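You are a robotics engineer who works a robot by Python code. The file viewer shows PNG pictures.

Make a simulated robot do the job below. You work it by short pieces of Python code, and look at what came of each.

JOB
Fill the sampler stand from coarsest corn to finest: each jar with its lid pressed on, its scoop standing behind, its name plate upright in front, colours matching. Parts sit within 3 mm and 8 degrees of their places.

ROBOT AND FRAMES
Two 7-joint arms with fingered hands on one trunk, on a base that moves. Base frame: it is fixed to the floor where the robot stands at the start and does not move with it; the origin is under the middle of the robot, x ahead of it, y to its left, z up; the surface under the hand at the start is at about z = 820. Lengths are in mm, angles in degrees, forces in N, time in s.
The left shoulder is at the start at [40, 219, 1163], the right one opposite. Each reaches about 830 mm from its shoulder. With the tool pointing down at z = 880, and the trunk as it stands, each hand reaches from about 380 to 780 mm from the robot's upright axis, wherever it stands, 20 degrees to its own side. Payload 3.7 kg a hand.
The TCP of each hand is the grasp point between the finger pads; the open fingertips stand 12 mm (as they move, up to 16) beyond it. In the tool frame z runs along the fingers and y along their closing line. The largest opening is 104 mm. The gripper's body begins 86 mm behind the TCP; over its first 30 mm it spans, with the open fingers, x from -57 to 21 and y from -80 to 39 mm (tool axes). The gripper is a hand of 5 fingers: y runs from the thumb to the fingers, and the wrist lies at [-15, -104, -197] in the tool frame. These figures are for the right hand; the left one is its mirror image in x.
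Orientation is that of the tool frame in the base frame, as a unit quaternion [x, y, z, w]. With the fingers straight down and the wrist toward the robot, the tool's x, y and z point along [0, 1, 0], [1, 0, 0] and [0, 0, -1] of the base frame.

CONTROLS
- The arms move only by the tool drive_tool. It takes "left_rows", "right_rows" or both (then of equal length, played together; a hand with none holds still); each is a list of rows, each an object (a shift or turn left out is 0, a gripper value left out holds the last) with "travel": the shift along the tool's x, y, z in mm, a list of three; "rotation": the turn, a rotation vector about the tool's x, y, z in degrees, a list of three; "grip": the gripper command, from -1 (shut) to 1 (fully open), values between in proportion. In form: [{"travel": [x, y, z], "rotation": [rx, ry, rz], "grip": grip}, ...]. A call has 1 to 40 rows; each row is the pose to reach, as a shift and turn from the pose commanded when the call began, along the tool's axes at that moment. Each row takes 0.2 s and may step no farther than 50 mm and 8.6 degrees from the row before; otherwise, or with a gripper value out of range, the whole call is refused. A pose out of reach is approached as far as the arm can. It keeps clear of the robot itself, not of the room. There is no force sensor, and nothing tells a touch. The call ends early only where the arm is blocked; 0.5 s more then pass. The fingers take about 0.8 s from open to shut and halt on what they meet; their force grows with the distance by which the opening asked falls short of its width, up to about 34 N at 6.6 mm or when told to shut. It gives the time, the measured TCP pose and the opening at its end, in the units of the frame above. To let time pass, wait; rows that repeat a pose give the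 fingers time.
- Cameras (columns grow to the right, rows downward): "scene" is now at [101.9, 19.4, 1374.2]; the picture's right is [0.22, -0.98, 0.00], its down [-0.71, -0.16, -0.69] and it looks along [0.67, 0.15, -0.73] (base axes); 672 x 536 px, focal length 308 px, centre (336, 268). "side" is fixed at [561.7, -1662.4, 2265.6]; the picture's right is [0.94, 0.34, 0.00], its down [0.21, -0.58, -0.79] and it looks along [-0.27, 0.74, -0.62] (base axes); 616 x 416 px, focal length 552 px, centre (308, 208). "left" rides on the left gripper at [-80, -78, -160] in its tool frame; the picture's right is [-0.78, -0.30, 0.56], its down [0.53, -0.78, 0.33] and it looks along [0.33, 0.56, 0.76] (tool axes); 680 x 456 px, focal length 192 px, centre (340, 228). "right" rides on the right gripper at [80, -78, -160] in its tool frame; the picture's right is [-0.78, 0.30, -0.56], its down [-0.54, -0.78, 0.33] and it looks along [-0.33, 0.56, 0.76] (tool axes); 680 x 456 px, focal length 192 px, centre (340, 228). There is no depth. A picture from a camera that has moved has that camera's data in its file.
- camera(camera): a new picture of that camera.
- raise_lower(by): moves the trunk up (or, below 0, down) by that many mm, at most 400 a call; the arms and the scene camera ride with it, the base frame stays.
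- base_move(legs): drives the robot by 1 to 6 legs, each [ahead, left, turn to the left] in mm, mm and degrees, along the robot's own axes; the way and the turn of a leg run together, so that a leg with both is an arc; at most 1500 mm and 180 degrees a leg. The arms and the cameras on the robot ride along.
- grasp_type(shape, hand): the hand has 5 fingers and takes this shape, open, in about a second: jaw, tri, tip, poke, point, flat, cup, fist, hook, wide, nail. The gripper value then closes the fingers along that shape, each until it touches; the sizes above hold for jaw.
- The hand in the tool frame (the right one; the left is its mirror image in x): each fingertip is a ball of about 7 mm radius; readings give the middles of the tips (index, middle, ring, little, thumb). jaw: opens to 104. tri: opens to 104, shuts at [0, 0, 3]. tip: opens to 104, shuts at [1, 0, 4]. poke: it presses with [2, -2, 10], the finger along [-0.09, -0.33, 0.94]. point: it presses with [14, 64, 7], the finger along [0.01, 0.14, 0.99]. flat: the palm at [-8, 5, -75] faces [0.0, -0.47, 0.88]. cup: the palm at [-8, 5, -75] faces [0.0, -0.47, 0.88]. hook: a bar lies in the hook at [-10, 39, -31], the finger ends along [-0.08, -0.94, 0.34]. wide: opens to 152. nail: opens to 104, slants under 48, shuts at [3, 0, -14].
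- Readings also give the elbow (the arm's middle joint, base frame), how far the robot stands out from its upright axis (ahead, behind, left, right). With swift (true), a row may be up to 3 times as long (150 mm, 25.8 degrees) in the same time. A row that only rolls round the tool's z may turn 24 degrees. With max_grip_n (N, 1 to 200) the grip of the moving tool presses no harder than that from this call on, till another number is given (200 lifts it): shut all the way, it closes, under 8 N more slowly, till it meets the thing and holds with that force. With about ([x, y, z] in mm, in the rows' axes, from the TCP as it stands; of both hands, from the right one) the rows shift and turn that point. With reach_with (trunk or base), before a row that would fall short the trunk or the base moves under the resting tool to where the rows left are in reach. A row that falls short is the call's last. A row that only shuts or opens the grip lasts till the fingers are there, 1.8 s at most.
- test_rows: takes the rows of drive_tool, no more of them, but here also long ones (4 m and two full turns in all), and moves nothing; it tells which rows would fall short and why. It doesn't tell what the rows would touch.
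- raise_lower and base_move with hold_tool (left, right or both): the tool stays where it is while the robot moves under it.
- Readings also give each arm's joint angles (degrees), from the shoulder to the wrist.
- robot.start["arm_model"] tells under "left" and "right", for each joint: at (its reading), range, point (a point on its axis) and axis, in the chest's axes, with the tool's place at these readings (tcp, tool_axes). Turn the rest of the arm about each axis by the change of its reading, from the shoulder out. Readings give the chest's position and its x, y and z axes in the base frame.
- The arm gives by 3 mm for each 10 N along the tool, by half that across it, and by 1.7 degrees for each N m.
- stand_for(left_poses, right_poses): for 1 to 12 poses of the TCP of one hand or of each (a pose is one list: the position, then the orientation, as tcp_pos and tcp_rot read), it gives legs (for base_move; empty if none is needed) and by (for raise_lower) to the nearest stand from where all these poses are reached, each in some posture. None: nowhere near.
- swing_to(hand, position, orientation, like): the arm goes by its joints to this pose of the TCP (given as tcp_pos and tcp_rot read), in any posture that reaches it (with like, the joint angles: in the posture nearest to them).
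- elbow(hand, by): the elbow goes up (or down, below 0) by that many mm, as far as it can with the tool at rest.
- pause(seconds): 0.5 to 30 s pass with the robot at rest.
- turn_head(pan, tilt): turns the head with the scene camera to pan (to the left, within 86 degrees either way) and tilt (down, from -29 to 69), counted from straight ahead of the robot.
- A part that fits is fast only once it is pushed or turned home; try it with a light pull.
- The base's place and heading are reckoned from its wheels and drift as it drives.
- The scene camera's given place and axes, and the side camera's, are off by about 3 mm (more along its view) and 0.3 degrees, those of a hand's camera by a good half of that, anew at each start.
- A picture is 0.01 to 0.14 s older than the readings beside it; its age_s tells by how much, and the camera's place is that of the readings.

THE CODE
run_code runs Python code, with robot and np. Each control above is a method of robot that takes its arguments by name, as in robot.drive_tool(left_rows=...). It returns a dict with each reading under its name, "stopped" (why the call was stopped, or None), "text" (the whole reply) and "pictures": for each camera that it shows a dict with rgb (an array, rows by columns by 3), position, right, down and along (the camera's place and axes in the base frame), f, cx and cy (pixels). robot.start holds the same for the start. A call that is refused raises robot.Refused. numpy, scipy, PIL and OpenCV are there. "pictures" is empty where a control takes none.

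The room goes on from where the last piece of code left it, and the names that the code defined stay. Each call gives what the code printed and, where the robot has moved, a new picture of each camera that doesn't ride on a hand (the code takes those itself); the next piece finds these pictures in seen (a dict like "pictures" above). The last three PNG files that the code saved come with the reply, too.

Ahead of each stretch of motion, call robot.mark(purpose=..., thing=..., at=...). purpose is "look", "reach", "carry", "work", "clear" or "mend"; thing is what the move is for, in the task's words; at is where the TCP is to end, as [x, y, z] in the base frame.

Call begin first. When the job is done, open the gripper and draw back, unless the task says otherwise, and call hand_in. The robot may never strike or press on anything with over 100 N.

Request:
begin()

```text
The code runs in /workdir/runs/start0.
clock: 0.0
left_tcp_pos: [503.7, 322.7, 1150.6]
left_tcp_rot: [0.707, 0.707, 0.0, 0.001]
left_gripper_width: 103.7
left_shape: jaw
left_fingertips: [[-5.4, 58.0, 2.3], [11.0, 58.8, 4.1], [27.4, 59.9, -0.6], [42.9, 57.1, -19.0], [0.5, -59.1, 2.1]]
left_joint angles: [86.1, 58.1, -47.3, 101.1, 71.0, -99.6, 33.5]
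left_elbow: [221.1, 480.6, 1163.0]
right_tcp_pos: [601.0, -68.8, 1068.9]
right_tcp_rot: [0.707, 0.707, -0.001, 0.0]
right_gripper_width: 103.6
right_shape: jaw
right_fingertips: [[6.9, 57.8, 3.0], [-11.0, 59.4, 3.2], [-27.5, 59.3, -0.4], [-42.3, 57.4, -19.2], [-0.3, -58.1, 2.0]]
right_joint angles: [86.3, 19.8, -64.1, 82.5, -128.8, 92.9, -127.3]
right_elbow: [343.7, -309.9, 1152.2]
trunk travel left (down, up): [-400.0, 71.0]
robot x, y, heading: [0.0, 0.4, 0.0]
stands out: [678.0, 343.0, 559.0, 385.0]
chest position: [4.3, 2.1, 1162.5]
chest axes: [[1.0, 0.0, -0.0027], [0.0, 1.0, -0.0012], [0.0027, 0.0012, 1.0]]
head pan, tilt: [12.8, 46.5]
at 0 s; pictures: scene, side
```

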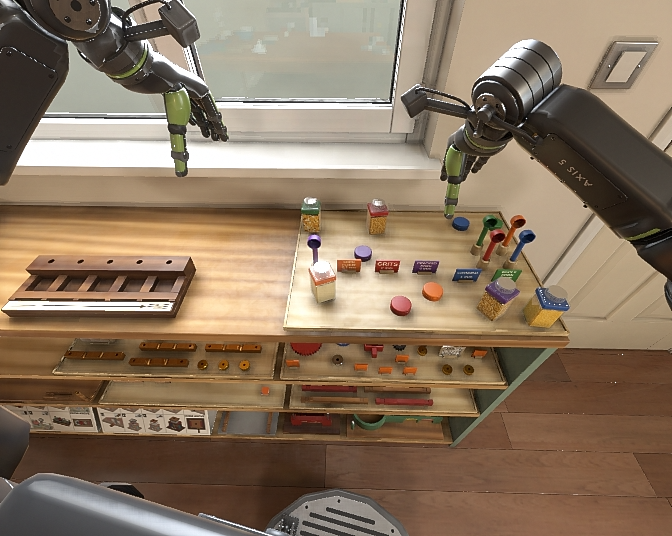

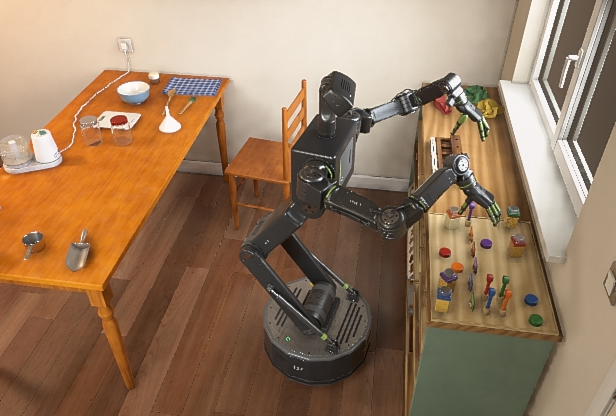

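```python
from PIL import Image
import cv2, json
print(robot.start.keys())
print(robot.start['arm_model'])
print(robot.start['text'])
def save(p, name, box=None, s=1):
    im=Image.fromarray(p['rgb'] if isinstance(p,dict) else p)
    if box: im=im.crop(box)
    im=im.resize((int(im.width*s),int(im.height*s)),Image.BICUBIC)
    im.save(name)
P0=robot.start['pictures']
for k,v in P0.items(): print(k,{a:b for a,b in v.items() if a!='rgb'})
save(P0['scene'],'a.png',(270,180,590,350),4)
save(P0['scene'],'b.png',(0,230,220,340),5)
r=robot.camera(camera='right'); R0=r['pictures']['right']; save(R0,'c.png',None,2)
print({a:b for a,b in R0.items() if a!='rgb'})
```

```text
dict_keys(['stopped', 'text', 'clock', 'left_tcp_pos', 'left_tcp_rot', 'left_gripper_width', 'left_shape', 'left_fingertips', 'left_joint angles', 'left_elbow', 'right_tcp_pos', 'right_tcp_rot', 'right_gripper_width', 'right_shape', 'right_fingertips', 'right_joint angles', 'right_elbow', 'trunk travel left (down, up)', 'robot x, y, heading', 'stands out', 'chest position', 'chest axes', 'head pan, tilt', 'pictures', 'arm_model'])
{'left': {'at': [86.05, 58.09, -47.31, 101.08, 71.01, -99.55, 33.54], 'range': [[-66.0, 170.0], [-23.0, 147.0], [-147.0, 147.0], [2.0, 144.0], [-164.0, 164.0], [-115.0, 115.0], [-172.0, 172.0]], 'point': [[36.9, 149.2, 0.9], [36.9, 217.7, 1.0], [87.0, 298.5, -2.3], [217.5, 479.2, 2.9], [282.3, 443.3, 63.7], [392.5, 334.8, 189.0], [425.8, 334.8, 145.2]], 'axis': [[0.0, -1.0, -0.0012], [0.0661, -0.0012, 0.9978], [-0.5274, -0.849, 0.0339], [0.5257, -0.3574, -0.772], [-0.5537, 0.5452, -0.6295], [-0.4396, -0.8333, -0.3351], [-0.6055, -0.0005, 0.7958]], 'slides': [False, False, False, False, False, False, False], 'tcp': [497.9, 319.9, -7.8], 'tool_axes': [[-0.0001, 1.0, 0.0006], [1.0, 0.0001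, 0.0047], [0.0047, 0.0006, -1.0]]}, 'right': {'at': [86.31, 19.8, -64.07, 82.5, -128.8, 92.91, -127.26], 'range': [[-66.0, 170.0], [-23.0, 147.0], [-147.0, 147.0], [2.0, 144.0], [-164.0, 164.0], [-115.0, 115.0], [-172.0, 172.0]], 'point': [[36.9, -152.1, 0.5], [36.9, -220.6, 0.4], [126.2, -252.8, -5.1], [341.4, -311.1, -9.7], [401.3, -245.6, 26.2], [491.1, -87.4, 107.3], [524.3, -87.3, 63.5]], 'axis': [[0.0, -1.0, -0.0012], [-0.0617, 0.0012, -0.9981], [0.9391, -0.3386, -0.0584], [-0.0923, -0.4125, 0.9063], [0.4507, 0.7943, 0.4075], [-0.6341, 0.6061, -0.4801], [0.6046, 0.0016, -0.7965]], 'slides': [False, False, False, False, False, False, False], 'tcp': [596.2, -72.0, -89.5], 'tool_axes': [[-0.0003, 1.0, 0.0017], [1.0, 0.0003, 0.0035], [0.0035, 0.0017, -1.0]]}}
clock: 0.0
left_tcp_pos: [503.7, 322.7, 1150.6]
left_tcp_rot: [0.707, 0.707, 0.0, 0.001]
left_gripper_width: 103.7
left_shape: jaw
left_fingertips: [[-5.4, 58.0, 2.3], [11.0, 58.8, 4.1], [27.4, 59.9, -0.6], [42.9, 57.1, -19.0], [0.5, -59.1, 2.1]]
left_joint angles: [86.1, 58.1, -47.3, 101.1, 71.0, -99.6, 33.5]
left_elbow: [221.1, 480.6, 1163.0]
right_tcp_pos: [601.0, -68.8, 1068.9]
right_tcp_rot: [0.707, 0.707, -0.001, 0.0]
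right_gripper_width: 103.6
right_shape: jaw
right_fingertips: [[6.9, 57.8, 3.0], [-11.0, 59.4, 3.2], [-27.5, 59.3, -0.4], [-42.3, 57.4, -19.2], [-0.3, -58.1, 2.0]]
right_joint angles: [86.3, 19.8, -64.1, 82.5, -128.8, 92.9, -127.3]
right_elbow: [343.7, -309.9, 1152.2]
trunk travel left (down, up): [-400.0, 71.0]
robot x, y, heading: [0.0, 0.4, 0.0]
stands out: [678.0, 343.0, 559.0, 385.0]
chest position: [4.3, 2.1, 1162.5]
chest axes: [[1.0, 0.0, -0.0027], [0.0, 1.0, -0.0012], [0.0027, 0.0012, 1.0]]
head pan, tilt: [12.8, 46.5]
scene {'position': array([ 101.9,   19.4, 1374.2]), 'right': array([ 2.217e-01, -9.751e-01,  6.000e-04]), 'down': array([-0.7087, -0.1616, -0.6867]), 'along': array([ 0.6697,  0.1518, -0.7269]), 'f': 308.1, 'cx': 336.0, 'cy': 268.0, 'age_s': 0.043}
right {'position': array([ 525.2,    9.2, 1228.6]), 'right': array([ 0.2981, -0.7757,  0.5562]), 'down': array([-0.7767, -0.5359, -0.3309]), 'along': array([ 0.5547, -0.3334, -0.7624]), 'f': 192.2, 'cx': 340.0, 'cy': 228.0, 'age_s': 0.047}
left {'position': array([ 426.5,  243. , 1310.9]), 'right': array([-0.2954, -0.7774, -0.5553]), 'down': array([-0.7764,  0.534 , -0.3346]), 'along': array([ 0.5567,  0.3323, -0.7614]), 'f': 192.2, 'cx': 340.0, 'cy': 228.0, 'age_s': 0.046}
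side {'position': array([  561.7, -1662.4,  2265.6]), 'right': array([0.9389, 0.3443, 0.    ]), 'down': array([ 0.2126, -0.5797, -0.7866]), 'along': array([-0.2708,  0.7385, -0.6175]), 'f': 552.4, 'cx': 308.0, 'cy': 208.0, 'age_s': 0.038}
{'position': array([ 525.2,    9.2, 1228.6]), 'right': array([ 0.2981, -0.7757,  0.5562]), 'down': array([-0.7767, -0.5359, -0.3309]), 'along': array([ 0.5547, -0.3334, -0.7624]), 'f': 192.2, 'cx': 340.0, 'cy': 228.0, 'age_s': 0.047}
at 0 s; pictures: a.png, b.png, c.png
```

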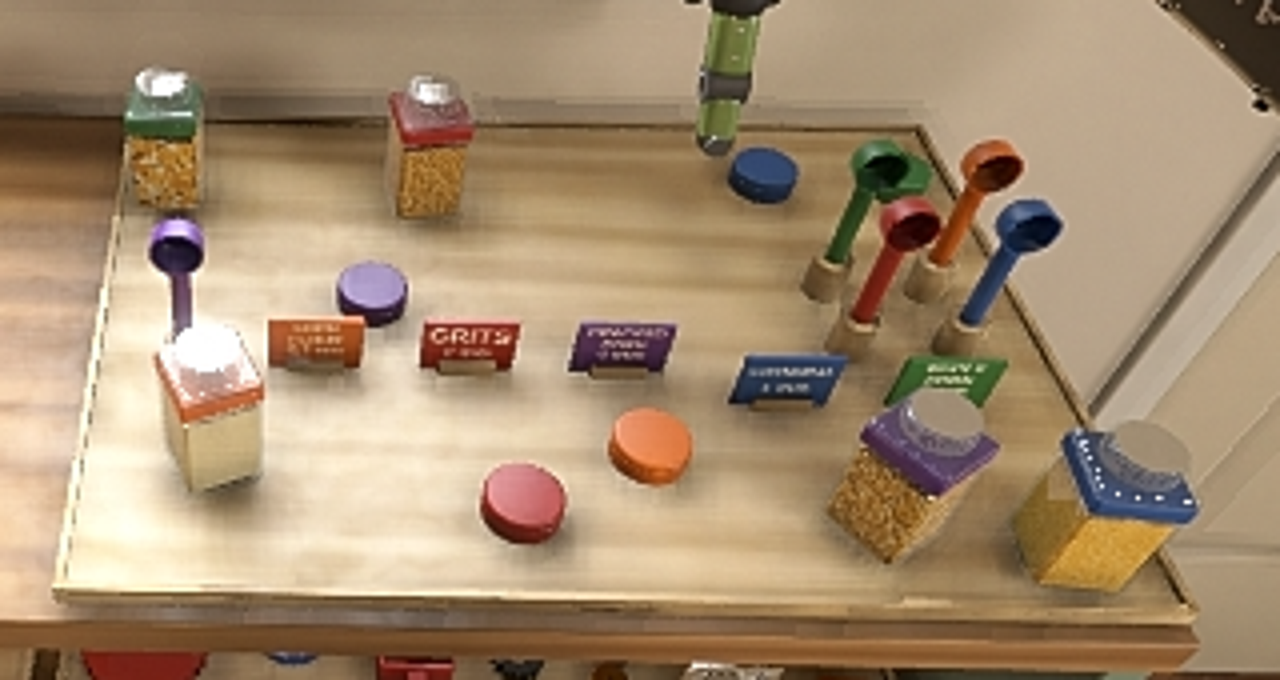

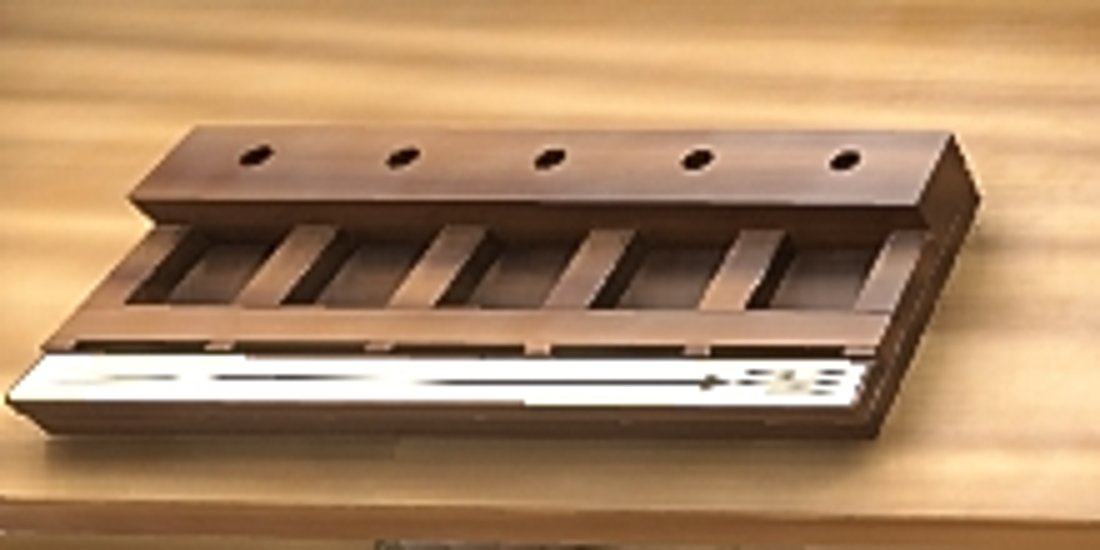

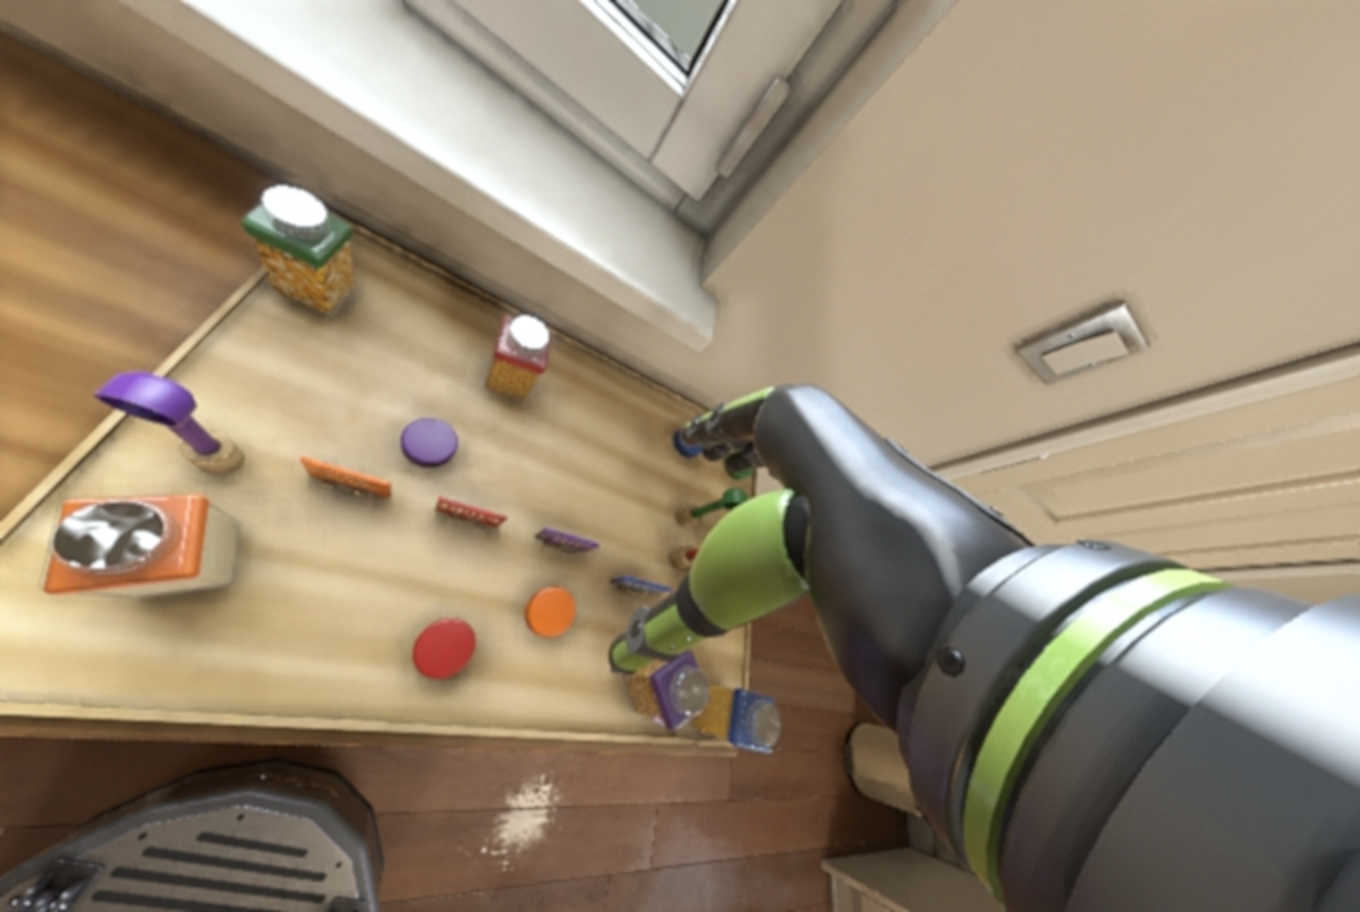

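```python
L0=robot.camera(camera='left')['pictures']['left']; save(L0,'a.png',None,2)
save(P0['side'],'b.png',(400,70,580,350),4)
save(P0['scene'],'c.png',(330,250,530,300),7)
```

```text
at 0 s; pictures: a.png, b.png, c.png
```

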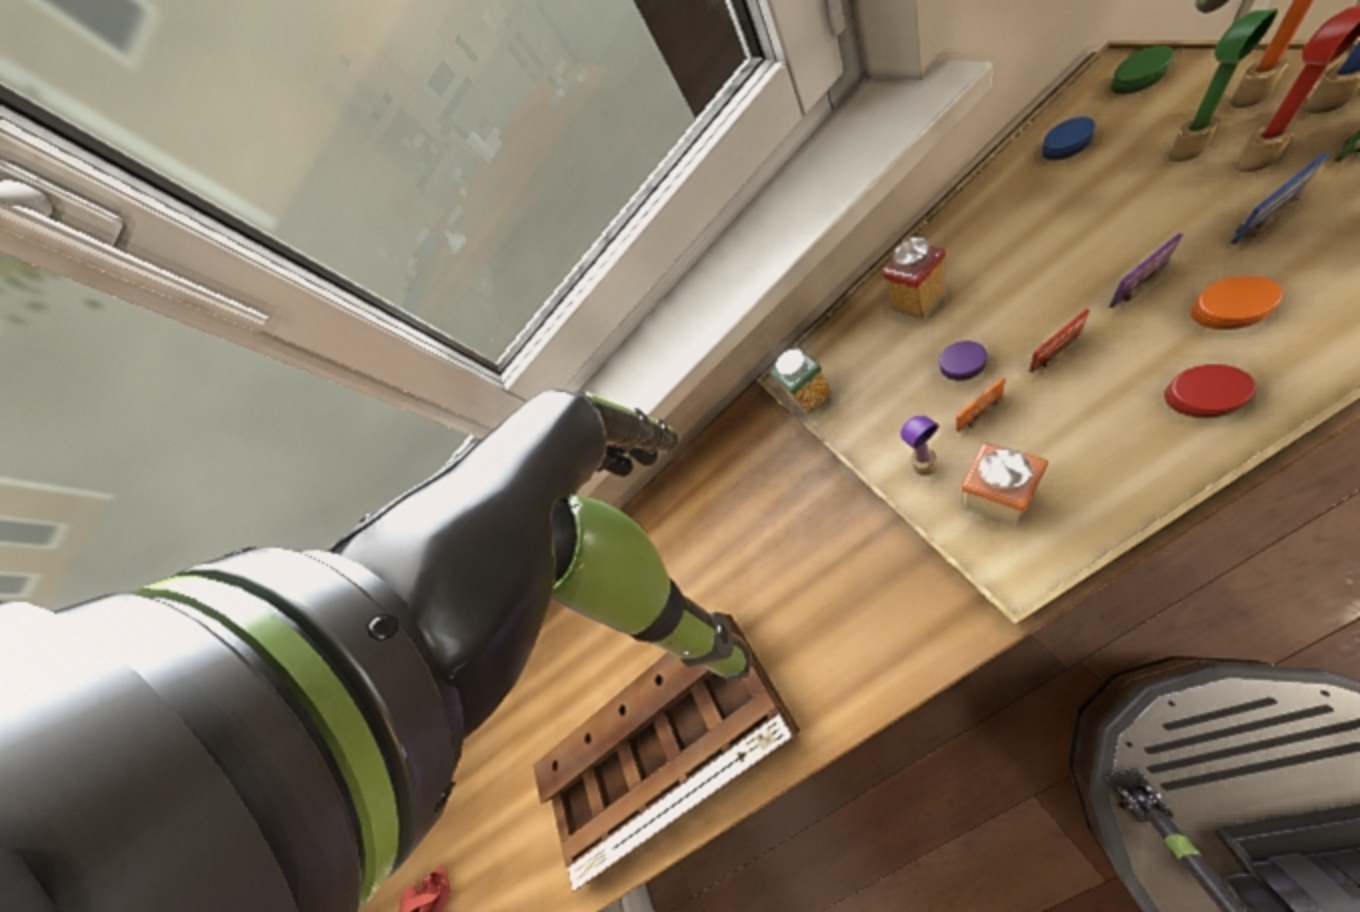

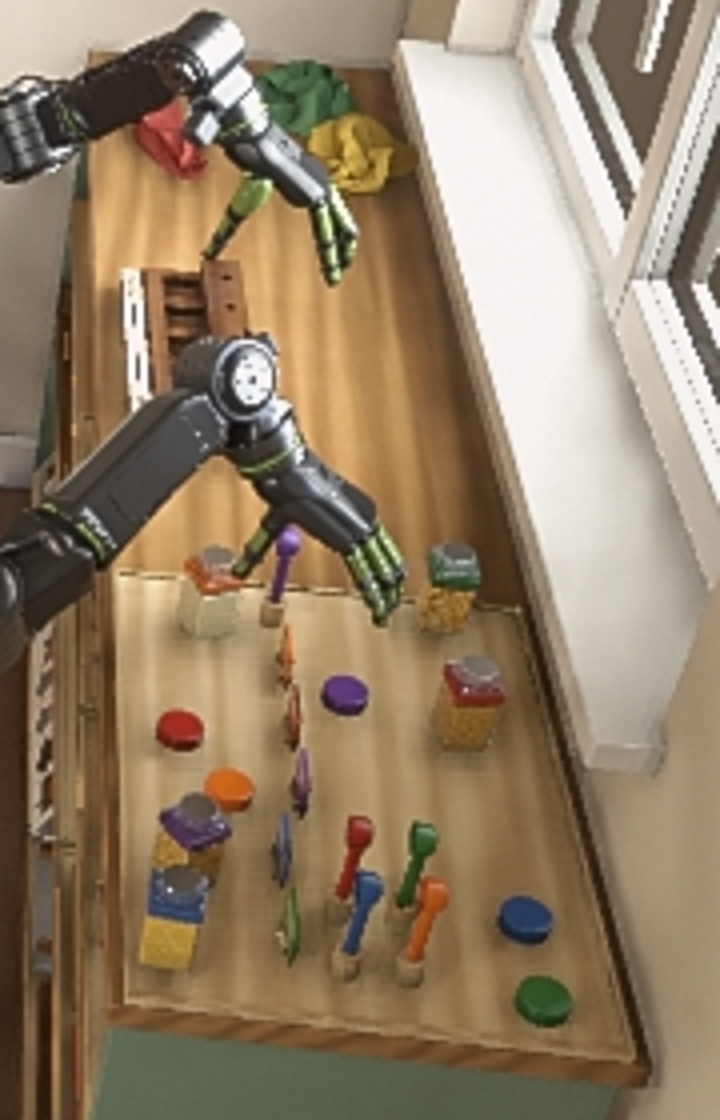

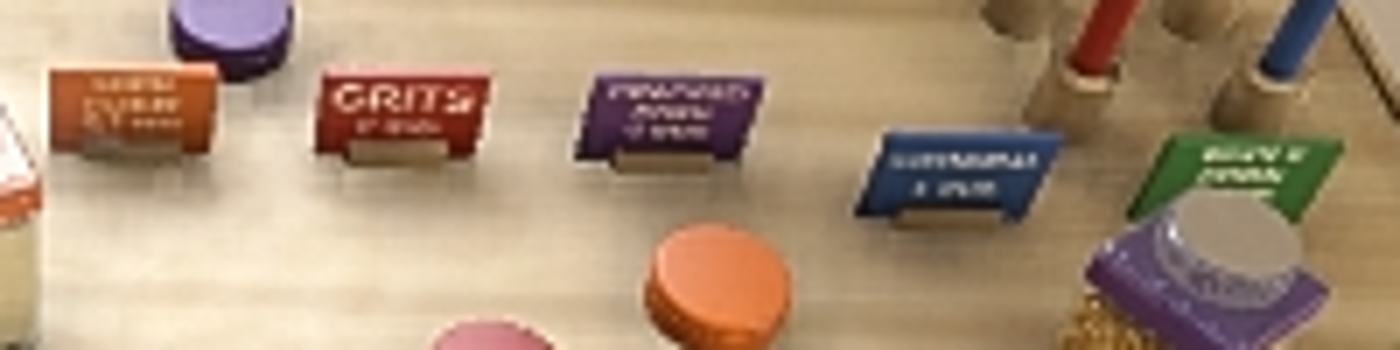

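```python
from scipy.spatial.transform import Rotation as Rot
from scipy.optimize import least_squares
from PIL import ImageDraw
np.set_printoptions(precision=1,suppress=True,linewidth=150)
def ray(p,u,v):
    d=np.array(p['along'])+np.array(p['right'])*(u-p['cx'])/p['f']+np.array(p['down'])*(v-p['cy'])/p['f']
    return np.array(p['position'],float),d/np.linalg.norm(d)
def onz(p,u,v,z):
    o,d=ray(p,u,v); return o+d*(z-o[2])/d[2]
def proj(p,X):
    X=np.asarray(X,float)-p['position']; w=X@p['along']
    return np.stack([p['cx']+p['f']*(X@p['right'])/w,p['cy']+p['f']*(X@p['down'])/w],-1)
def tri(obs):
    A=np.zeros((3,3));b=np.zeros(3)
    for p,u,v in obs:
        o,d=ray(p,u,v);M=np.eye(3)-np.outer(d,d);A+=M;b+=M@o
    X=np.linalg.solve(A,b)
    return X,[np.round(proj(p,X)-[u,v],1) for p,u,v in obs]
def ortho(p,z,xr,yr,s=2,grid=50):
    # picture: up = +x, left=+y ; pixel coords continuous (centre of pixel i is i+.5)
    W=int((yr[1]-yr[0])*s);H=int((xr[1]-xr[0])*s)
    yy=yr[1]-(np.arange(W)+.5)/s; xx=xr[1]-(np.arange(H)+.5)/s
    Y,X=np.meshgrid(yy,xx); uv=proj(p,np.stack([X,Y,np.full_like(X,z)],-1))-.5
    im=cv2.remap(p['rgb'],uv[...,0].astype('f4'),uv[...,1].astype('f4'),cv2.INTER_CUBIC)
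    im=Image.fromarray(im); d=ImageDraw.Draw(im)
    if grid:
        for x in np.arange(np.ceil(xr[0]/grid)*grid,xr[1],grid):
            r=(xr[1]-x)*s; d.text((0,r),str(int(x)),fill=(0,255,255))
            for y in np.arange(np.ceil(yr[0]/grid)*grid,yr[1],grid):
                c=(yr[1]-y)*s; d.line([c-3,r,c+3,r],fill=(0,255,255)); d.line([c,r-3,c,r+3],fill=(0,255,255))
        for y in np.arange(np.ceil(yr[0]/grid)*grid,yr[1],grid): d.text(((yr[1]-y)*s,0),str(int(y)),fill=(0,255,255))
    return im
S0=P0['scene'];D0=P0['side']
# tray corners, lids
print(tri([(S0,270+58/4,180+592/4),(L0,1018/2,621/2),(D0,400+119/4,70+574/4)]))
print(tri([(S0,270+1196/4,180+607/4),(R0,735/2,753/2),(D0,400+125/4,70+1000/4)]))
print('red lid',tri([(S0,270+524/4,180+497/4),(L0,1213/2,387/2),(R0,443/2,648/2),(D0,400+180/4,70+724/4)]))
print('or lid',tri([(S0,270+652/4,180+441/4),(L0,1240/2,298/2),(R0,551/2,611/2),(D0,400+229/4,70+785/4)]))
print('pu lid',tri([(S0,270+372/4,180+286/4),(L0,963/2,357/2),(R0,430/2,440/2),(D0,400+345/4,70+689/4)]))
print('blue lid',tri([(S0,270+764/4,180+167/4),(L0,1070/2,133/2),(D0,400+526/4,70+914/4)]))
print('green lid',tri([(L0,1144/2,65/2),(D0,400+544/4,70+995/4)]))
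print('or jar top',tri([(S0,270+210/4,180+348/4),(L0,1005/2,467/2),(R0,108/2,536/2),(D0,400+217/4,70+555/4)]))
print('gr jar top',tri([(S0,270+163/4,180+80/4),(L0,793/2,361/2),(R0,294/2,205/2),(D0,400+456/4,70+552/4)]))
print('red jar top',tri([(S0,270+433/4,180+87/4),(L0,912/2,248/2),(R0,529/2,331/2),(D0,400+479/4,70+668/4)]))
print('pu jar top',tri([(S0,270+945/4,180+416/4),(R0,690/2,691/2),(D0,400+199/4,70+804/4)]))
print('bl jar top',tri([(S0,270+1150/4,180+447/4),(R0,765/2,724/2),(D0,400+185/4,70+878/4)]))
for i,(u,v,a,b) in enumerate([(256,156,555,765),(402,157,588,738),(549,158,623,710),(697,159,659,680)]):
    print('hole',tri([(S0,u/5,230+v/5),(L0,a/2,b/2)]))
ortho(S0,820,(350,850),(-500,800),1.2).save('a.png')
```

```text
(array([416.9, 200.3, 825.3]), [array([-0.2,  0.2]), array([-1.2, -1.7]), array([-0.6, -0.1])])
(array([ 528.5, -365.9,  826.1]), [array([-1.6,  3.4]), array([ 2.6, -1.6]), array([ 0.4, -0.7])])
red lid (array([518.6, -27.8, 840.8]), [array([-0.5,  0.5]), array([ 1. , -0.9]), array([-0.8,  0.8]), array([0.5, 0.2])])
or lid (array([574.2, -94.3, 839.9]), [array([-0.5,  0.4]), array([ 0.7, -1.2]), array([-0.6,  0.9]), array([0.5, 0.1])])
pu lid (array([660.7,  77.5, 841.7]), [array([-0.2,  0.6]), array([ 0.7, -0.8]), array([-1.1,  0.3]), array([ 0.6, -0. ])])
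blue lid (array([ 837.5, -166.9,  841.1]), [array([-0.4,  1. ]), array([ 0.5, -1. ]), array([ 0.4, -0.2])])
green lid (array([ 855.2, -254.8,  838.2]), [array([0. , 0.1]), array([0., 0.])])
or jar top (array([515.9, 142.8, 918.7]), [array([-0.7,  0.7]), array([ 1.8, -0.4]), array([-1.2, -0.7]), array([0.5, 0.1])])
gr jar top (array([735.6, 229.4, 920.6]), [array([-0.1,  0.8]), array([-0.3, -0.7]), array([-0.1,  1.4]), array([ 0.4, -0.4])])
red jar top (array([769. ,  60.1, 918.4]), [array([0.1, 0.9]), array([ 0.1, -0.1]), array([0. , 0.7]), array([ 0.7, -0.6])])
pu jar top (array([ 552.3, -214.6,  919.3]), [array([-1.,  0.]), array([0.7, 1.3]), array([0.4, 0.2])])
bl jar top (array([ 553.4, -306.2,  919. ]), [array([-1.3,  0.1]), array([1. , 0.4]), array([-0.1,  0.2])])
hole (array([441.5, 767.2, 870.9]), [array([-0.4, -0.1]), array([ 0.3, -0.2])])
hole (array([455.7, 700.7, 870.9]), [array([-0.2, -0.1]), array([ 0.1, -0.1])])
hole (array([469.2, 632.9, 872.1]), [array([-0.1, -0. ]), array([ 0.1, -0.1])])
hole (array([483.8, 567.5, 871.9]), [array([-0.3, -0.1]), array([ 0.2, -0.2])])
at 0 s; pictures: a.png
```

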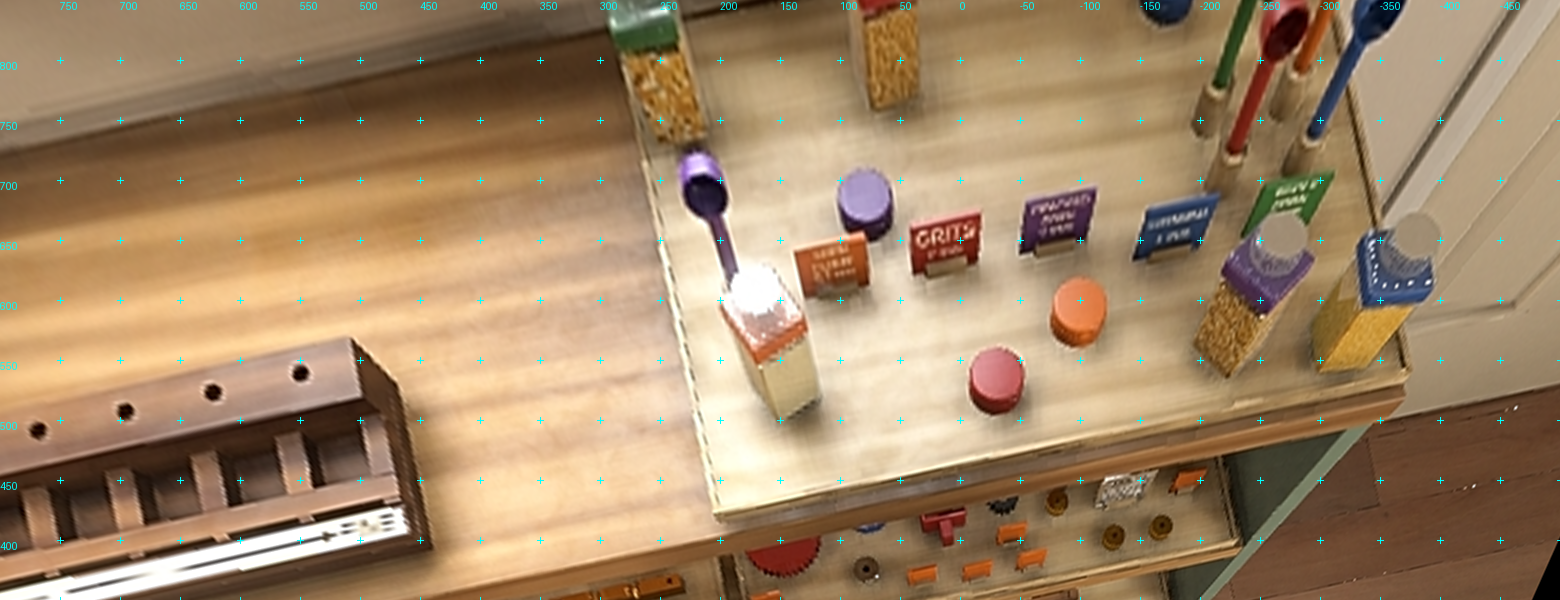

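```python
import time
TH=np.radians(11.5)
RT=Rot.from_euler('z',TH).as_matrix()
def T(X): return np.asarray(X,float)@RT   # base -> table frame
def show(n,o):
    X,r=tri(o); print(n,T(X),r); return X
show('sill top corner',[(L0,990/2,63/2),(D0,400+595/4,70+740/4),(R0,716/2,306/2)])
show('sill bottom corner',[(L0,990/2,84/2),(D0,400+592/4,70+768/4),(R0,700/2,349/2)])
show('tray back right',[(L0,1108/2,43/2),(D0,400+634/4,70+1058/4),(S0,270+918/4,180+126/4)])
show('tray back left',[(L0,758/2,378/2),(D0,400+522/4,70+607/4)])
show('pu scoop head',[(L0,919/2,431/2),(D0,400+288/4,70+540/4),(S0,270+177/4,180+244/4),(R0,146/2,398/2)])
show('pu scoop holder',[(L0,924/2,457/2),(D0,400+272/4,70+603/4),(R0,208/2,447/2)])
show('gr scoop head',[(L0,1246/2,36/2),(D0,400+422/4,70+838/4),(S0,270+881/4,180+166/4)])
show('red scoop head',[(L0,1336/2,36/2),(D0,400+360/4,70+832/4),(S0,270+911/4,180+223/4)])
show('or scoop head',[(D0,400+433/4,70+893/4),(S0,270+993/4,180+166/4)])
show('bl scoop head',[(D0,400+368/4,70+887/4),(S0,270+1031/4,180+226/4)])
show('gr holder top',[(L0,1199/2,127/2),(S0,270+836/4,180+261/4)])
show('red holder top',[(L0,1271/2,136/2),(S0,270+861/4,180+322/4)])
for n,a,b,c in [('or L',(50,70),(957,420),(302,458)),('or R',(218,64),(1005,379),(391,484)),('red L',(326,77),(1032,355),(438,498)),('red R',(490,76),(1088,310),(507,517)),('pu L',(597,76),(1115,290),(543,529)),('pu R',(765,78),(1182,234),(599,545))]:
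    show(n,[(S0,330+a[0]/7,250+a[1]/7),(L0,b[0]/2,b[1]/2),(R0,c[0]/2,c[1]/2)])
for a in [(885,132),(1063,134),(1173,135),(1343,140)]: print(T(onz(S0,330+a[0]/7,250+a[1]/7,860)))
# floor things
for n,uv in dict(chair1=(235,228),chair2=(283,235),chair3=(245,200),tleg=(131,388),tleg2=(223,170),base_front=(371,335),base_back=(264,325),base_near=(315,385),cab=(405,400),cab2=(414,200)).items():
    print(n,T(onz(D0,*uv,0)))
for n,uv in dict(tc1=(103,290),tc2=(228,78)).items(): print(n,T(onz(D0,*uv,750)))
print('chair top',T(onz(D0,305,81,900)))
save(D0,'a.png',(180,40,460,400),3)
```

```text
sill top corner [ 828.1 -246.7  985.4] [array([-4.1, -3.5]), array([ 2.1, -2.6]), array([-3. , 10.6])]
sill bottom corner [ 827.1 -257.5  951.5] [array([ 0.1, -0.5]), array([ 0.4, -0.2]), array([-0.6,  0.8])]
tray back right [ 856.1 -465.1  826.7] [array([ 0.8, -1. ]), array([ 0.9, -0.4]), array([-0.3,  1.2])]
tray back left [855.9 113.9 830.1] [array([0.2, 0.1]), array([ 0.1, -0. ])]
pu scoop head [600.4  57.6 929.7] [array([ 0.3, -1.1]), array([0.1, 0. ]), array([-0.4,  0.7]), array([-1.3, -0.4])]
pu scoop holder [601.4  57.5 849.1] [array([0.5, 0.1]), array([0.7, 0.1]), array([-1.6,  1. ])]
gr scoop head [ 679.1 -343.2  928.5] [array([ 1.9, -2.4]), array([0.1, 0.2]), array([-1.2,  0.6])]
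red scoop head [ 628.7 -343.4  928.2] [array([ 3. , -2.9]), array([0.2, 0.2]), array([-1.4,  0.8])]
or scoop head [ 678.7 -408.7  931.7] [array([ 0.1, -0. ]), array([0. , 0.1])]
bl scoop head [ 626.9 -409.7  931.3] [array([-0.,  0.]), array([-0., -0.])]
gr holder top [ 683.8 -346.2  849.2] [array([ 0.6, -1.7]), array([-0.7,  0.8])]
red holder top [ 632.1 -346.7  847.1] [array([ 0.7, -1.7]), array([-0.7,  0.8])]
or L [610.1   8.5 861.4] [array([-0.5,  1.2]), array([-0.1, -2.1]), array([-1.6,  0.1])]
or R [609.9 -47.8 865.4] [array([-0.3,  1.3]), array([ 0.1, -2.1]), array([-1.6, -0.3])]
red L [612.2 -82.9 858.6] [array([-1.,  1.]), array([ 0.8, -1.7]), array([-0.2, -0.3])]
red R [ 611.1 -138.5  862.5] [array([-0.3,  0.7]), array([-0.1, -1.5]), array([-0.7,  0.3])]
pu L [ 612.3 -172.2  857.9] [array([-1.5,  2. ]), array([ 1.6, -3.8]), array([-0.7, -0.4])]
pu R [ 610.  -228.4  864.4] [array([-0.6,  0.9]), array([ 0.3, -1.9]), array([-0.4,  0.2])]
[ 593.1 -266.4  860. ]
[ 593.6 -324.4  860. ]
[ 594.  -360.2  860. ]
[ 593.  -414.9  860. ]
chair1 [-641.8  839.3    0. ]
chair2 [-327.9  818.5    0. ]
chair3 [-649.1 1134.9    0. ]
tleg [-830.3 -365.2    0. ]
tleg2 [-893.5 1462.2    0. ]
base_front [264.3 116.2   0. ]
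base_back [-293.1   97.8    0. ]
base_near [  21.3 -219.5    0. ]
cab [ 442.1 -235.9    0. ]
cab2 [ 481.6 1306.6    0. ]
tc1 [-753.8 -437.9  750. ]
tc2 [-773.5 1412.2  750. ]
chair top [-233.9 1127.4  900. ]
at 0 s; pictures: a.png
```

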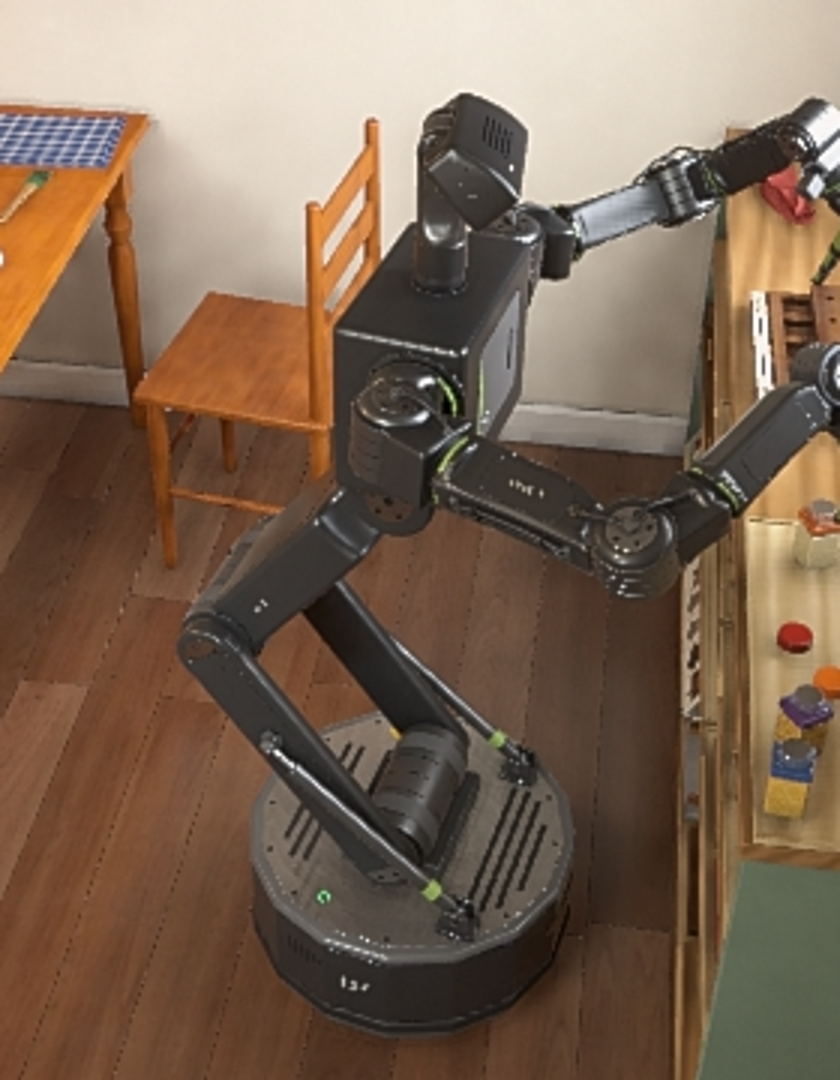

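```python
AM=robot.start['arm_model']
def fk(h,q):
    m=AM[h]; R=np.eye(3); t=np.zeros(3); pts=[]
    for i in range(7):
        a=np.array(m['axis'][i]); a=a/np.linalg.norm(a); p=np.array(m['point'][i])
        pts.append(R@p+t)
        Ri=Rot.from_rotvec(a*np.radians(q[i]-m['at'][i])).as_matrix()
        t=t+R@(p-Ri@p); R=R@Ri
    return R@np.array(m['tcp'])+t, R@np.array(m['tool_axes']).T, pts
def ik(h,p,R,q0=None,w=0.02):
    m=AM[h]; lo,hi=np.array(m['range']).T
    q0=np.array(m['at'] if q0 is None else q0,float)
    def f(q):
        pp,RR,_=fk(h,q); return np.r_[pp-p,Rot.from_matrix(RR@R.T).as_rotvec()*200,w*(q-q0)]
    s=least_squares(f,np.clip(q0,lo+3,hi-3),bounds=(lo+2,hi-2)); return s.x,np.linalg.norm(s.fun[:6])
RD=np.array([[0,1,0],[1,0,0],[0,0,-1.]]).T
def Rz(a): return Rot.from_euler('z',a,degrees=True).as_matrix()
def Rx(a): return Rot.from_euler('x',a,degrees=True).as_matrix()
def Ry(a): return Rot.from_euler('y',a,degrees=True).as_matrix()
# reach map in the robot's own frame, tool down, yaw 0
for h in ['left']:
  for z in [855,930]:
    print(h,z)
    for x in [380,420,460,520,580,640,700,740]:
        ok=[y for y in range(-350,801,50) if ik(h,np.array([x-4,y,z-1162.]),RD,w=0.002)[1]<1]
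        print(x,(min(ok),max(ok)) if ok else None)
def pose(u,v,z,yaw=0):
    return list(RT@[u,v,z])+list(Rot.from_matrix(RT@Rz(yaw)@RD).as_quat())
st=[pose(480,664,865),pose(480,392,865),pose(586,664,990),pose(586,392,990)]
for n,ex in dict(none=[],Pr=[pose(610,-110,855)],Pp=[pose(610,-200,855)],Pb=[pose(593,-295,855)],Jg=[pose(766,78,895),pose(610,-110,855)]).items():
    r=robot.stand_for(left_poses=st+ex); print(n,r['text'])
print(robot.stand_for(left_poses=st,right_poses=st)['text'])
```

```text
left 855
380 (-200, 750)
420 (-200, 700)
460 (-200, 700)
520 (-200, 650)
580 (-150, 600)
640 (-100, 500)
700 (0, 400)
740 (150, 250)
left 930
380 (-200, 750)
420 (-200, 700)
460 (-200, 700)
520 (-200, 650)
580 (-150, 600)
640 (-100, 550)
700 (-50, 450)
740 (100, 300)
none legs: [[0.0, 150.0, 0.0]]
by: 0.0
Pr legs: [[75.0, 75.0, 0.0]]
by: 0.0
Pp legs: [[75.0, 75.0, 0.0], [0.0, 0.0, -15.0]]
by: 0.0
Pb legs: [[75.0, 75.0, 0.0], [0.0, 0.0, -30.0]]
by: 0.0
Jg legs: [[75.0, 75.0, 0.0], [0.0, 0.0, -15.0]]
by: 0.0
legs: [[0.0, 600.0, 0.0]]
by: 0.0
at 0 s; pictures: scene, side
```

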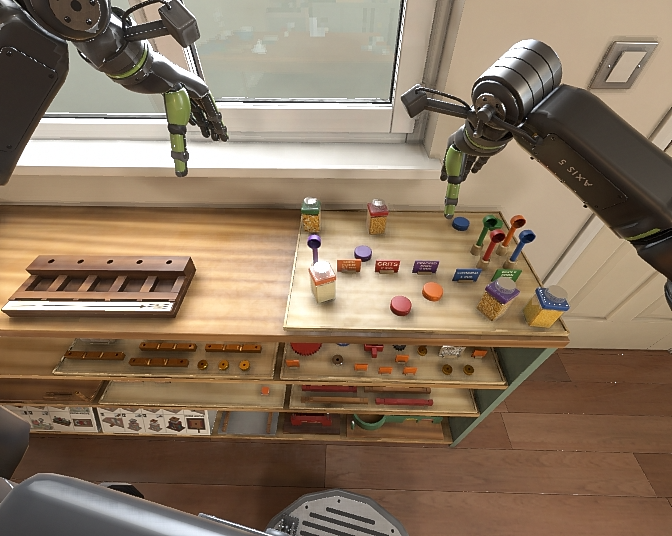

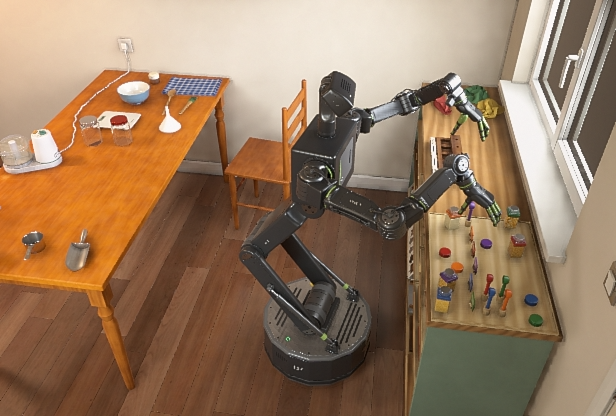

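```python
def B(X): return np.asarray(X,float)@RT.T   # table -> base
def crop(p,box,s,polys=(),grid=0,cols=None):
    im=Image.fromarray(p['rgb']).crop(box); im=im.resize((int(im.width*s),int(im.height*s)),Image.BICUBIC)
    d=ImageDraw.Draw(im)
    for k,pl in enumerate(polys):
        uv=(proj(p,pl)-box[:2])*s
        c=cols[k] if cols else (0,255,255)
        if uv.ndim==1: d.ellipse([uv[0]-2,uv[1]-2,uv[0]+2,uv[1]+2],outline=c)
        else: d.line([tuple(a) for a in uv],fill=c)
    if grid:
        for x in range(-(-box[0]//grid)*grid,box[2],grid): d.text(((x-box[0])*s+2,0),str(x),fill=(255,255,0)); d.line([(x-box[0])*s,0,(x-box[0])*s,8],fill=(255,255,0))
        for y in range(-(-box[1]//grid)*grid,box[3],grid): d.text((0,(y-box[1])*s+1),str(y),fill=(255,255,0)); d.line([0,(y-box[1])*s,8,(y-box[1])*s],fill=(255,255,0))
    return im
def tile(ims,name,cols=None):
    cols=cols or len(ims); w=max(i.width for i in ims);h=max(i.height for i in ims); rows=-(-len(ims)//cols)
    if rows==1:
        o=Image.new('RGB',(sum(i.width for i in ims),h)); x=0
        for i in ims: o.paste(i,(x,0)); x+=i.width
    else:
        o=Image.new('RGB',(w*cols,h*rows))
        for k,i in enumerate(ims): o.paste(i,((k%cols)*w,(k//cols)*h))
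    o.save(name)
sl=[B([[827,-257,z],[827,400,z]]) for z in (951,978)]+[B([[827,-257,951],[827,-257,978]])]
tile([crop(L0,(380,10,520,170),4,sl),crop(D0,(510,150,590,280),5,sl),crop(R0,(280,90,380,200),5,sl)],'a.png')
def tortho(p,z,uc,vc,r=50,s=4,polys=()):
    q=dict(p); 
    for k in ('position','right','down','along'): q[k]=T(p[k])
    ru,rv=(r,r) if np.isscalar(r) else r
    im=ortho(q,z,(uc-ru,uc+ru),(vc-rv,vc+rv),s,grid=20)
    d=ImageDraw.Draw(im)
    for pl in polys: d.line([((vc+rv-a[1])*s,(uc+ru-a[0])*s) for a in pl],fill=(255,0,255))
    return im
J0=dict(o=(534,37),g=(766,78),r=(766,-94),p=(498,-320),b=(481,-410))
tile([tortho(R0,905,*J0[k],45,3.2) for k in J0]+[tortho(S0,905,*J0[k],45,3.2) for k in J0]+[tortho(L0,905,*J0[k],45,3.2) for k in 'ogr'],'b.png',5)
```

```text
at 0 s; pictures: a.png, b.png
```

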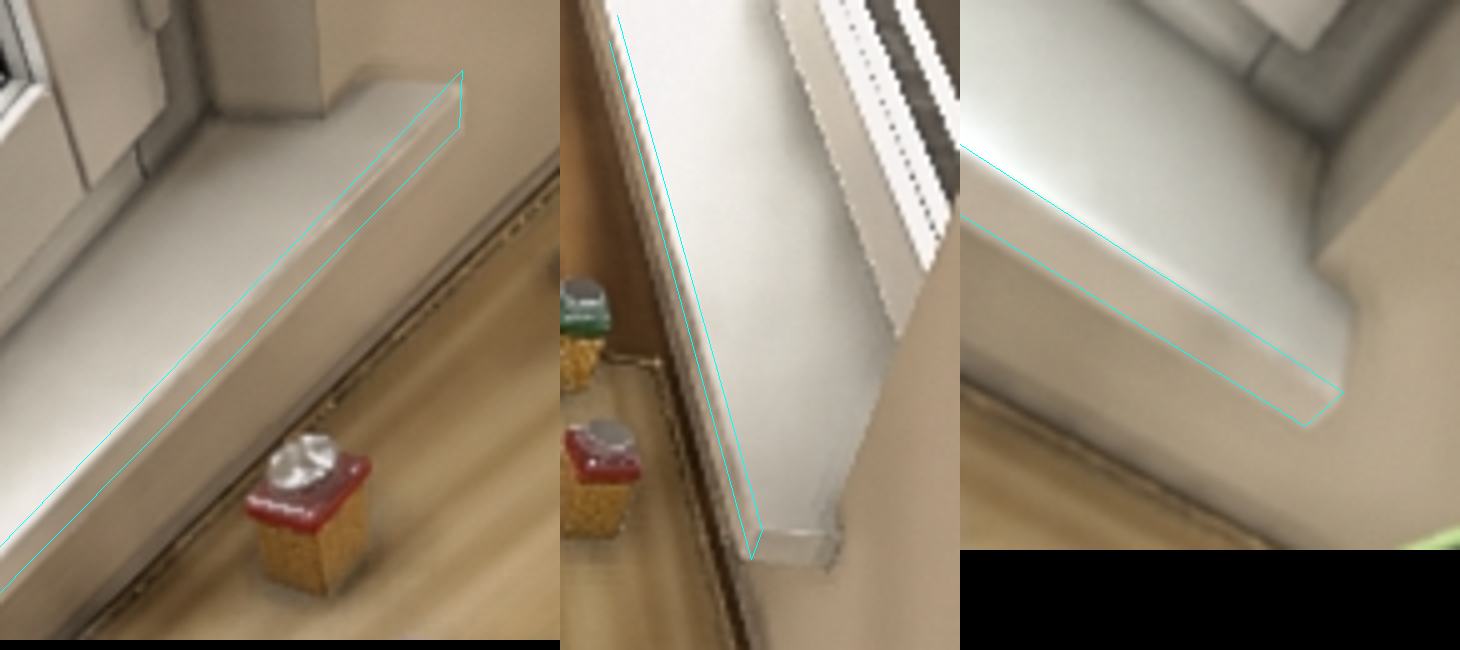

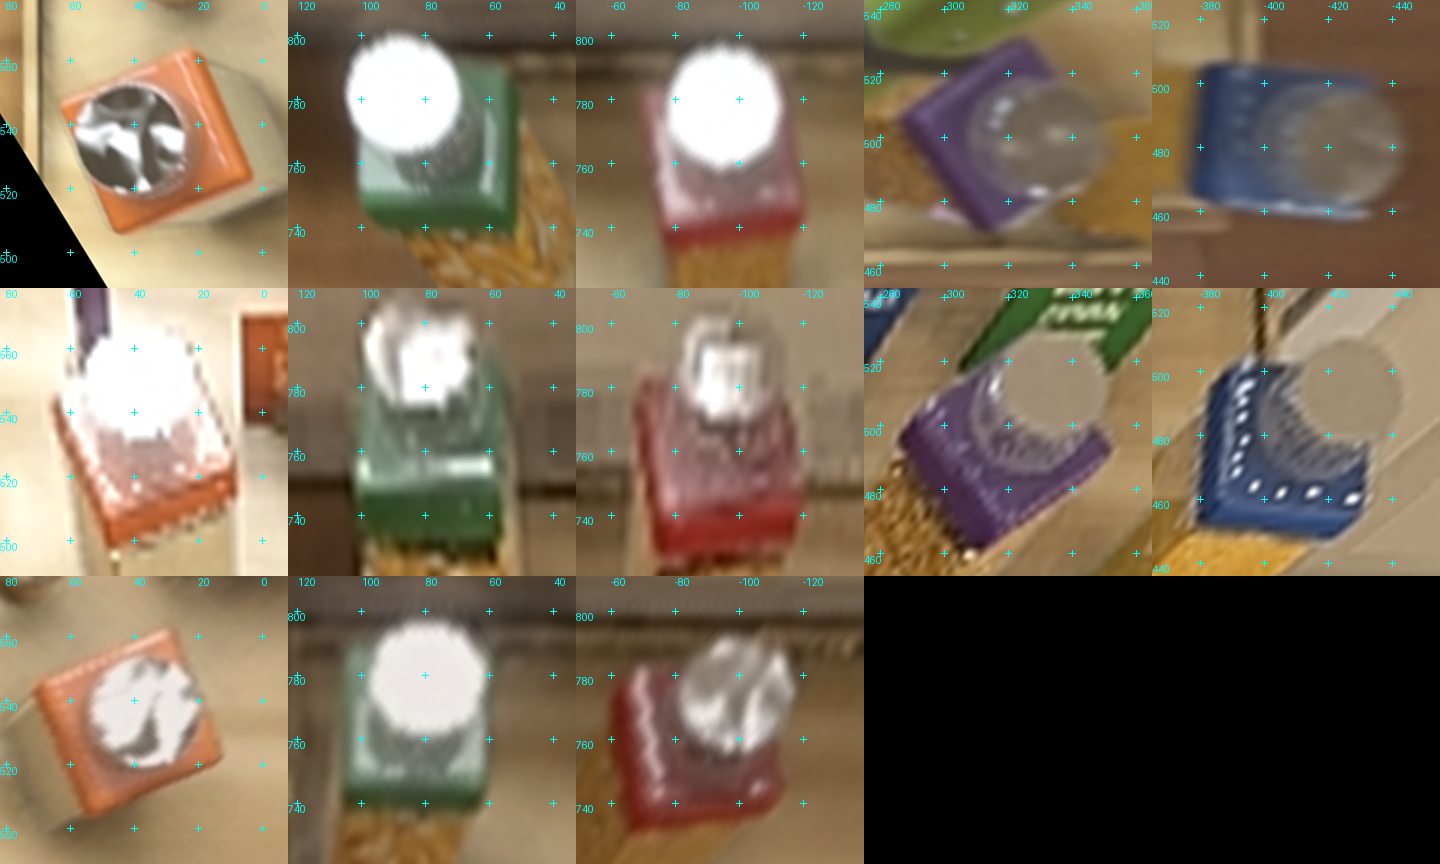

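```python
picks=dict(Po=(610,-20,855,0),Pr=(611,-110,855,0),Pp=(611,-200,855,0),Pb=(593,-295,855,0),Pg=(593,-387,855,0),
 Jo=(534,37,895,-67),Jg=(766,80,895,87),Jg2=(766,80,895,-93),Jr=(766,-94,895,98),Jr2=(766,-94,895,-82),Jp=(498,-320,895,-53),Jb=(481,-410,895,-5),
 Lr=(503,-130,832,-30),Lo=(544,-207,832,-60),Lp=(663,-55,832,0),Lb=(787,-330,832,-20),Lg=(787,-420,832,-20),
 Sp=(600,57,935,0),Sg=(679,-343,935,0),Sr=(628,-343,935,0),So=(679,-409,935,0),Sb=(627,-409,935,0))
for k in range(5):
    picks['slot%d'%(k+1)]=(480,664-68*k,865,0); picks['hole%d'%(k+1)]=(586,664-68*k,990,0)
def reach_ok(h,st,u,v,z,yaw,dz=0):
    ub,vb,ps=st; Rb=Rz(ps); p=Rb.T@np.array([u-ub,v-vb,z-1162.5-dz])-[4,0,0]; R=Rb.T@Rz(yaw)@RD
    w=p+R@[15 if h=='left' else -15,-104,-197]; d=np.linalg.norm(w-[37,218 if h=='left' else -220,0])
    if d>595: return False,d
    q,e=ik(h,p,R,w=0.001)
    return e<1,d
for st in [(90,30,0),(90,0,-25),(90,-200,-25),(100,0,-45),(100,-120,-45),(100,0,-60)]:
    res={k:reach_ok('left',st,*v) for k,v in picks.items()}
    print(st,'NOT:',' '.join('%s(%d)'%(k,d) for k,(o,d) in res.items() if not o))
```

```text
(90, 30, 0) NOT: Pp(584) Pb(647) Pg(724) Jg(675) Jg2(662) Jr(779) Jr2(681) Jp(575) Jb(684) Lb(783) Lg(847) Sg(727) Sr(697) So(781) Sb(752)
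(90, 0, -25) NOT: Pg(624) Jr(668) Jb(592) Lb(675) Lg(739) Sg(621) So(676) Sb(650)
(90, -200, -25) NOT: Jg2(606) Lg(605) slot1(723) hole1(746) slot2(657) hole2(683) hole3(621)
(100, 0, -45) NOT: Jo(235) Lg(657) Sp(221) So(596) slot5(313) hole5(345)
(100, -120, -45) NOT: Lr(203) Sp(225) slot1(687) hole1(702) slot2(621) hole2(638)
(100, 0, -60) NOT: Jo(219) Lr(222) Lg(602) Sp(189) slot1(617) hole1(630) slot2(550) slot3(484) slot4(419) hole4(437) slot5(354) hole5(376)
at 0 s; pictures: none, as the robot has not moved
```

```python
robot.mark(purpose='reach',thing='name plate',at=list(map(float,B([593,-387,855]))))
r=robot.grasp_type(shape='tri',hand='left'); print(r['text'])
S1=robot.camera(camera='scene')['pictures']['scene']; D1=robot.camera(camera='side')['pictures']['side']; L1=robot.camera(camera='left')['pictures']['left']
tile([crop(S1,(90,10,260,190),4),crop(D1,(430,65,510,150),8)],'a.png')
save(L1,'b.png',(200,150,450,380),4)
```

```text
clock: 0.9
left_tcp_pos: [503.7, 322.5, 1150.7]
left_tcp_rot: [0.707, 0.707, -0.002, 0.001]
left_gripper_width: 102.0
left_shape: tri
left_fingertips: [[-7.3, 58.0, 3.5], [7.9, 59.0, 3.8], [24.6, -8.3, -49.7], [35.5, -10.7, -55.4], [0.5, -59.1, 2.1]]
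left_joint angles: [86.1, 58.0, -47.3, 101.0, 71.0, -99.6, 33.6]
left_elbow: [221.2, 480.3, 1162.7]
right_tcp_pos: [601.5, -68.9, 1068.9]
right_tcp_rot: [0.707, 0.707, -0.002, 0.0]
right_gripper_width: 103.6
right_shape: jaw
right_fingertips: [[6.9, 57.8, 3.0], [-11.0, 59.4, 3.2], [-27.5, 59.3, -0.4], [-42.3, 57.4, -19.2], [-0.3, -58.1, 2.0]]
right_joint angles: [86.4, 19.7, -64.1, 82.3, -128.8, 92.9, -127.4]
right_elbow: [344.4, -307.5, 1152.0]
trunk travel left (down, up): [-400.0, 71.0]
robot x, y, heading: [0.0, 0.4, 0.0]
stands out: [679.0, 343.0, 559.0, 384.0]
chest position: [4.2, 2.1, 1162.5]
chest axes: [[1.0, 0.0, -0.0027], [0.0, 1.0, -0.0012], [0.0027, 0.0012, 1.0]]
head pan, tilt: [12.8, 46.5]
at 1 s; pictures: scene, side, a.png, b.png
```

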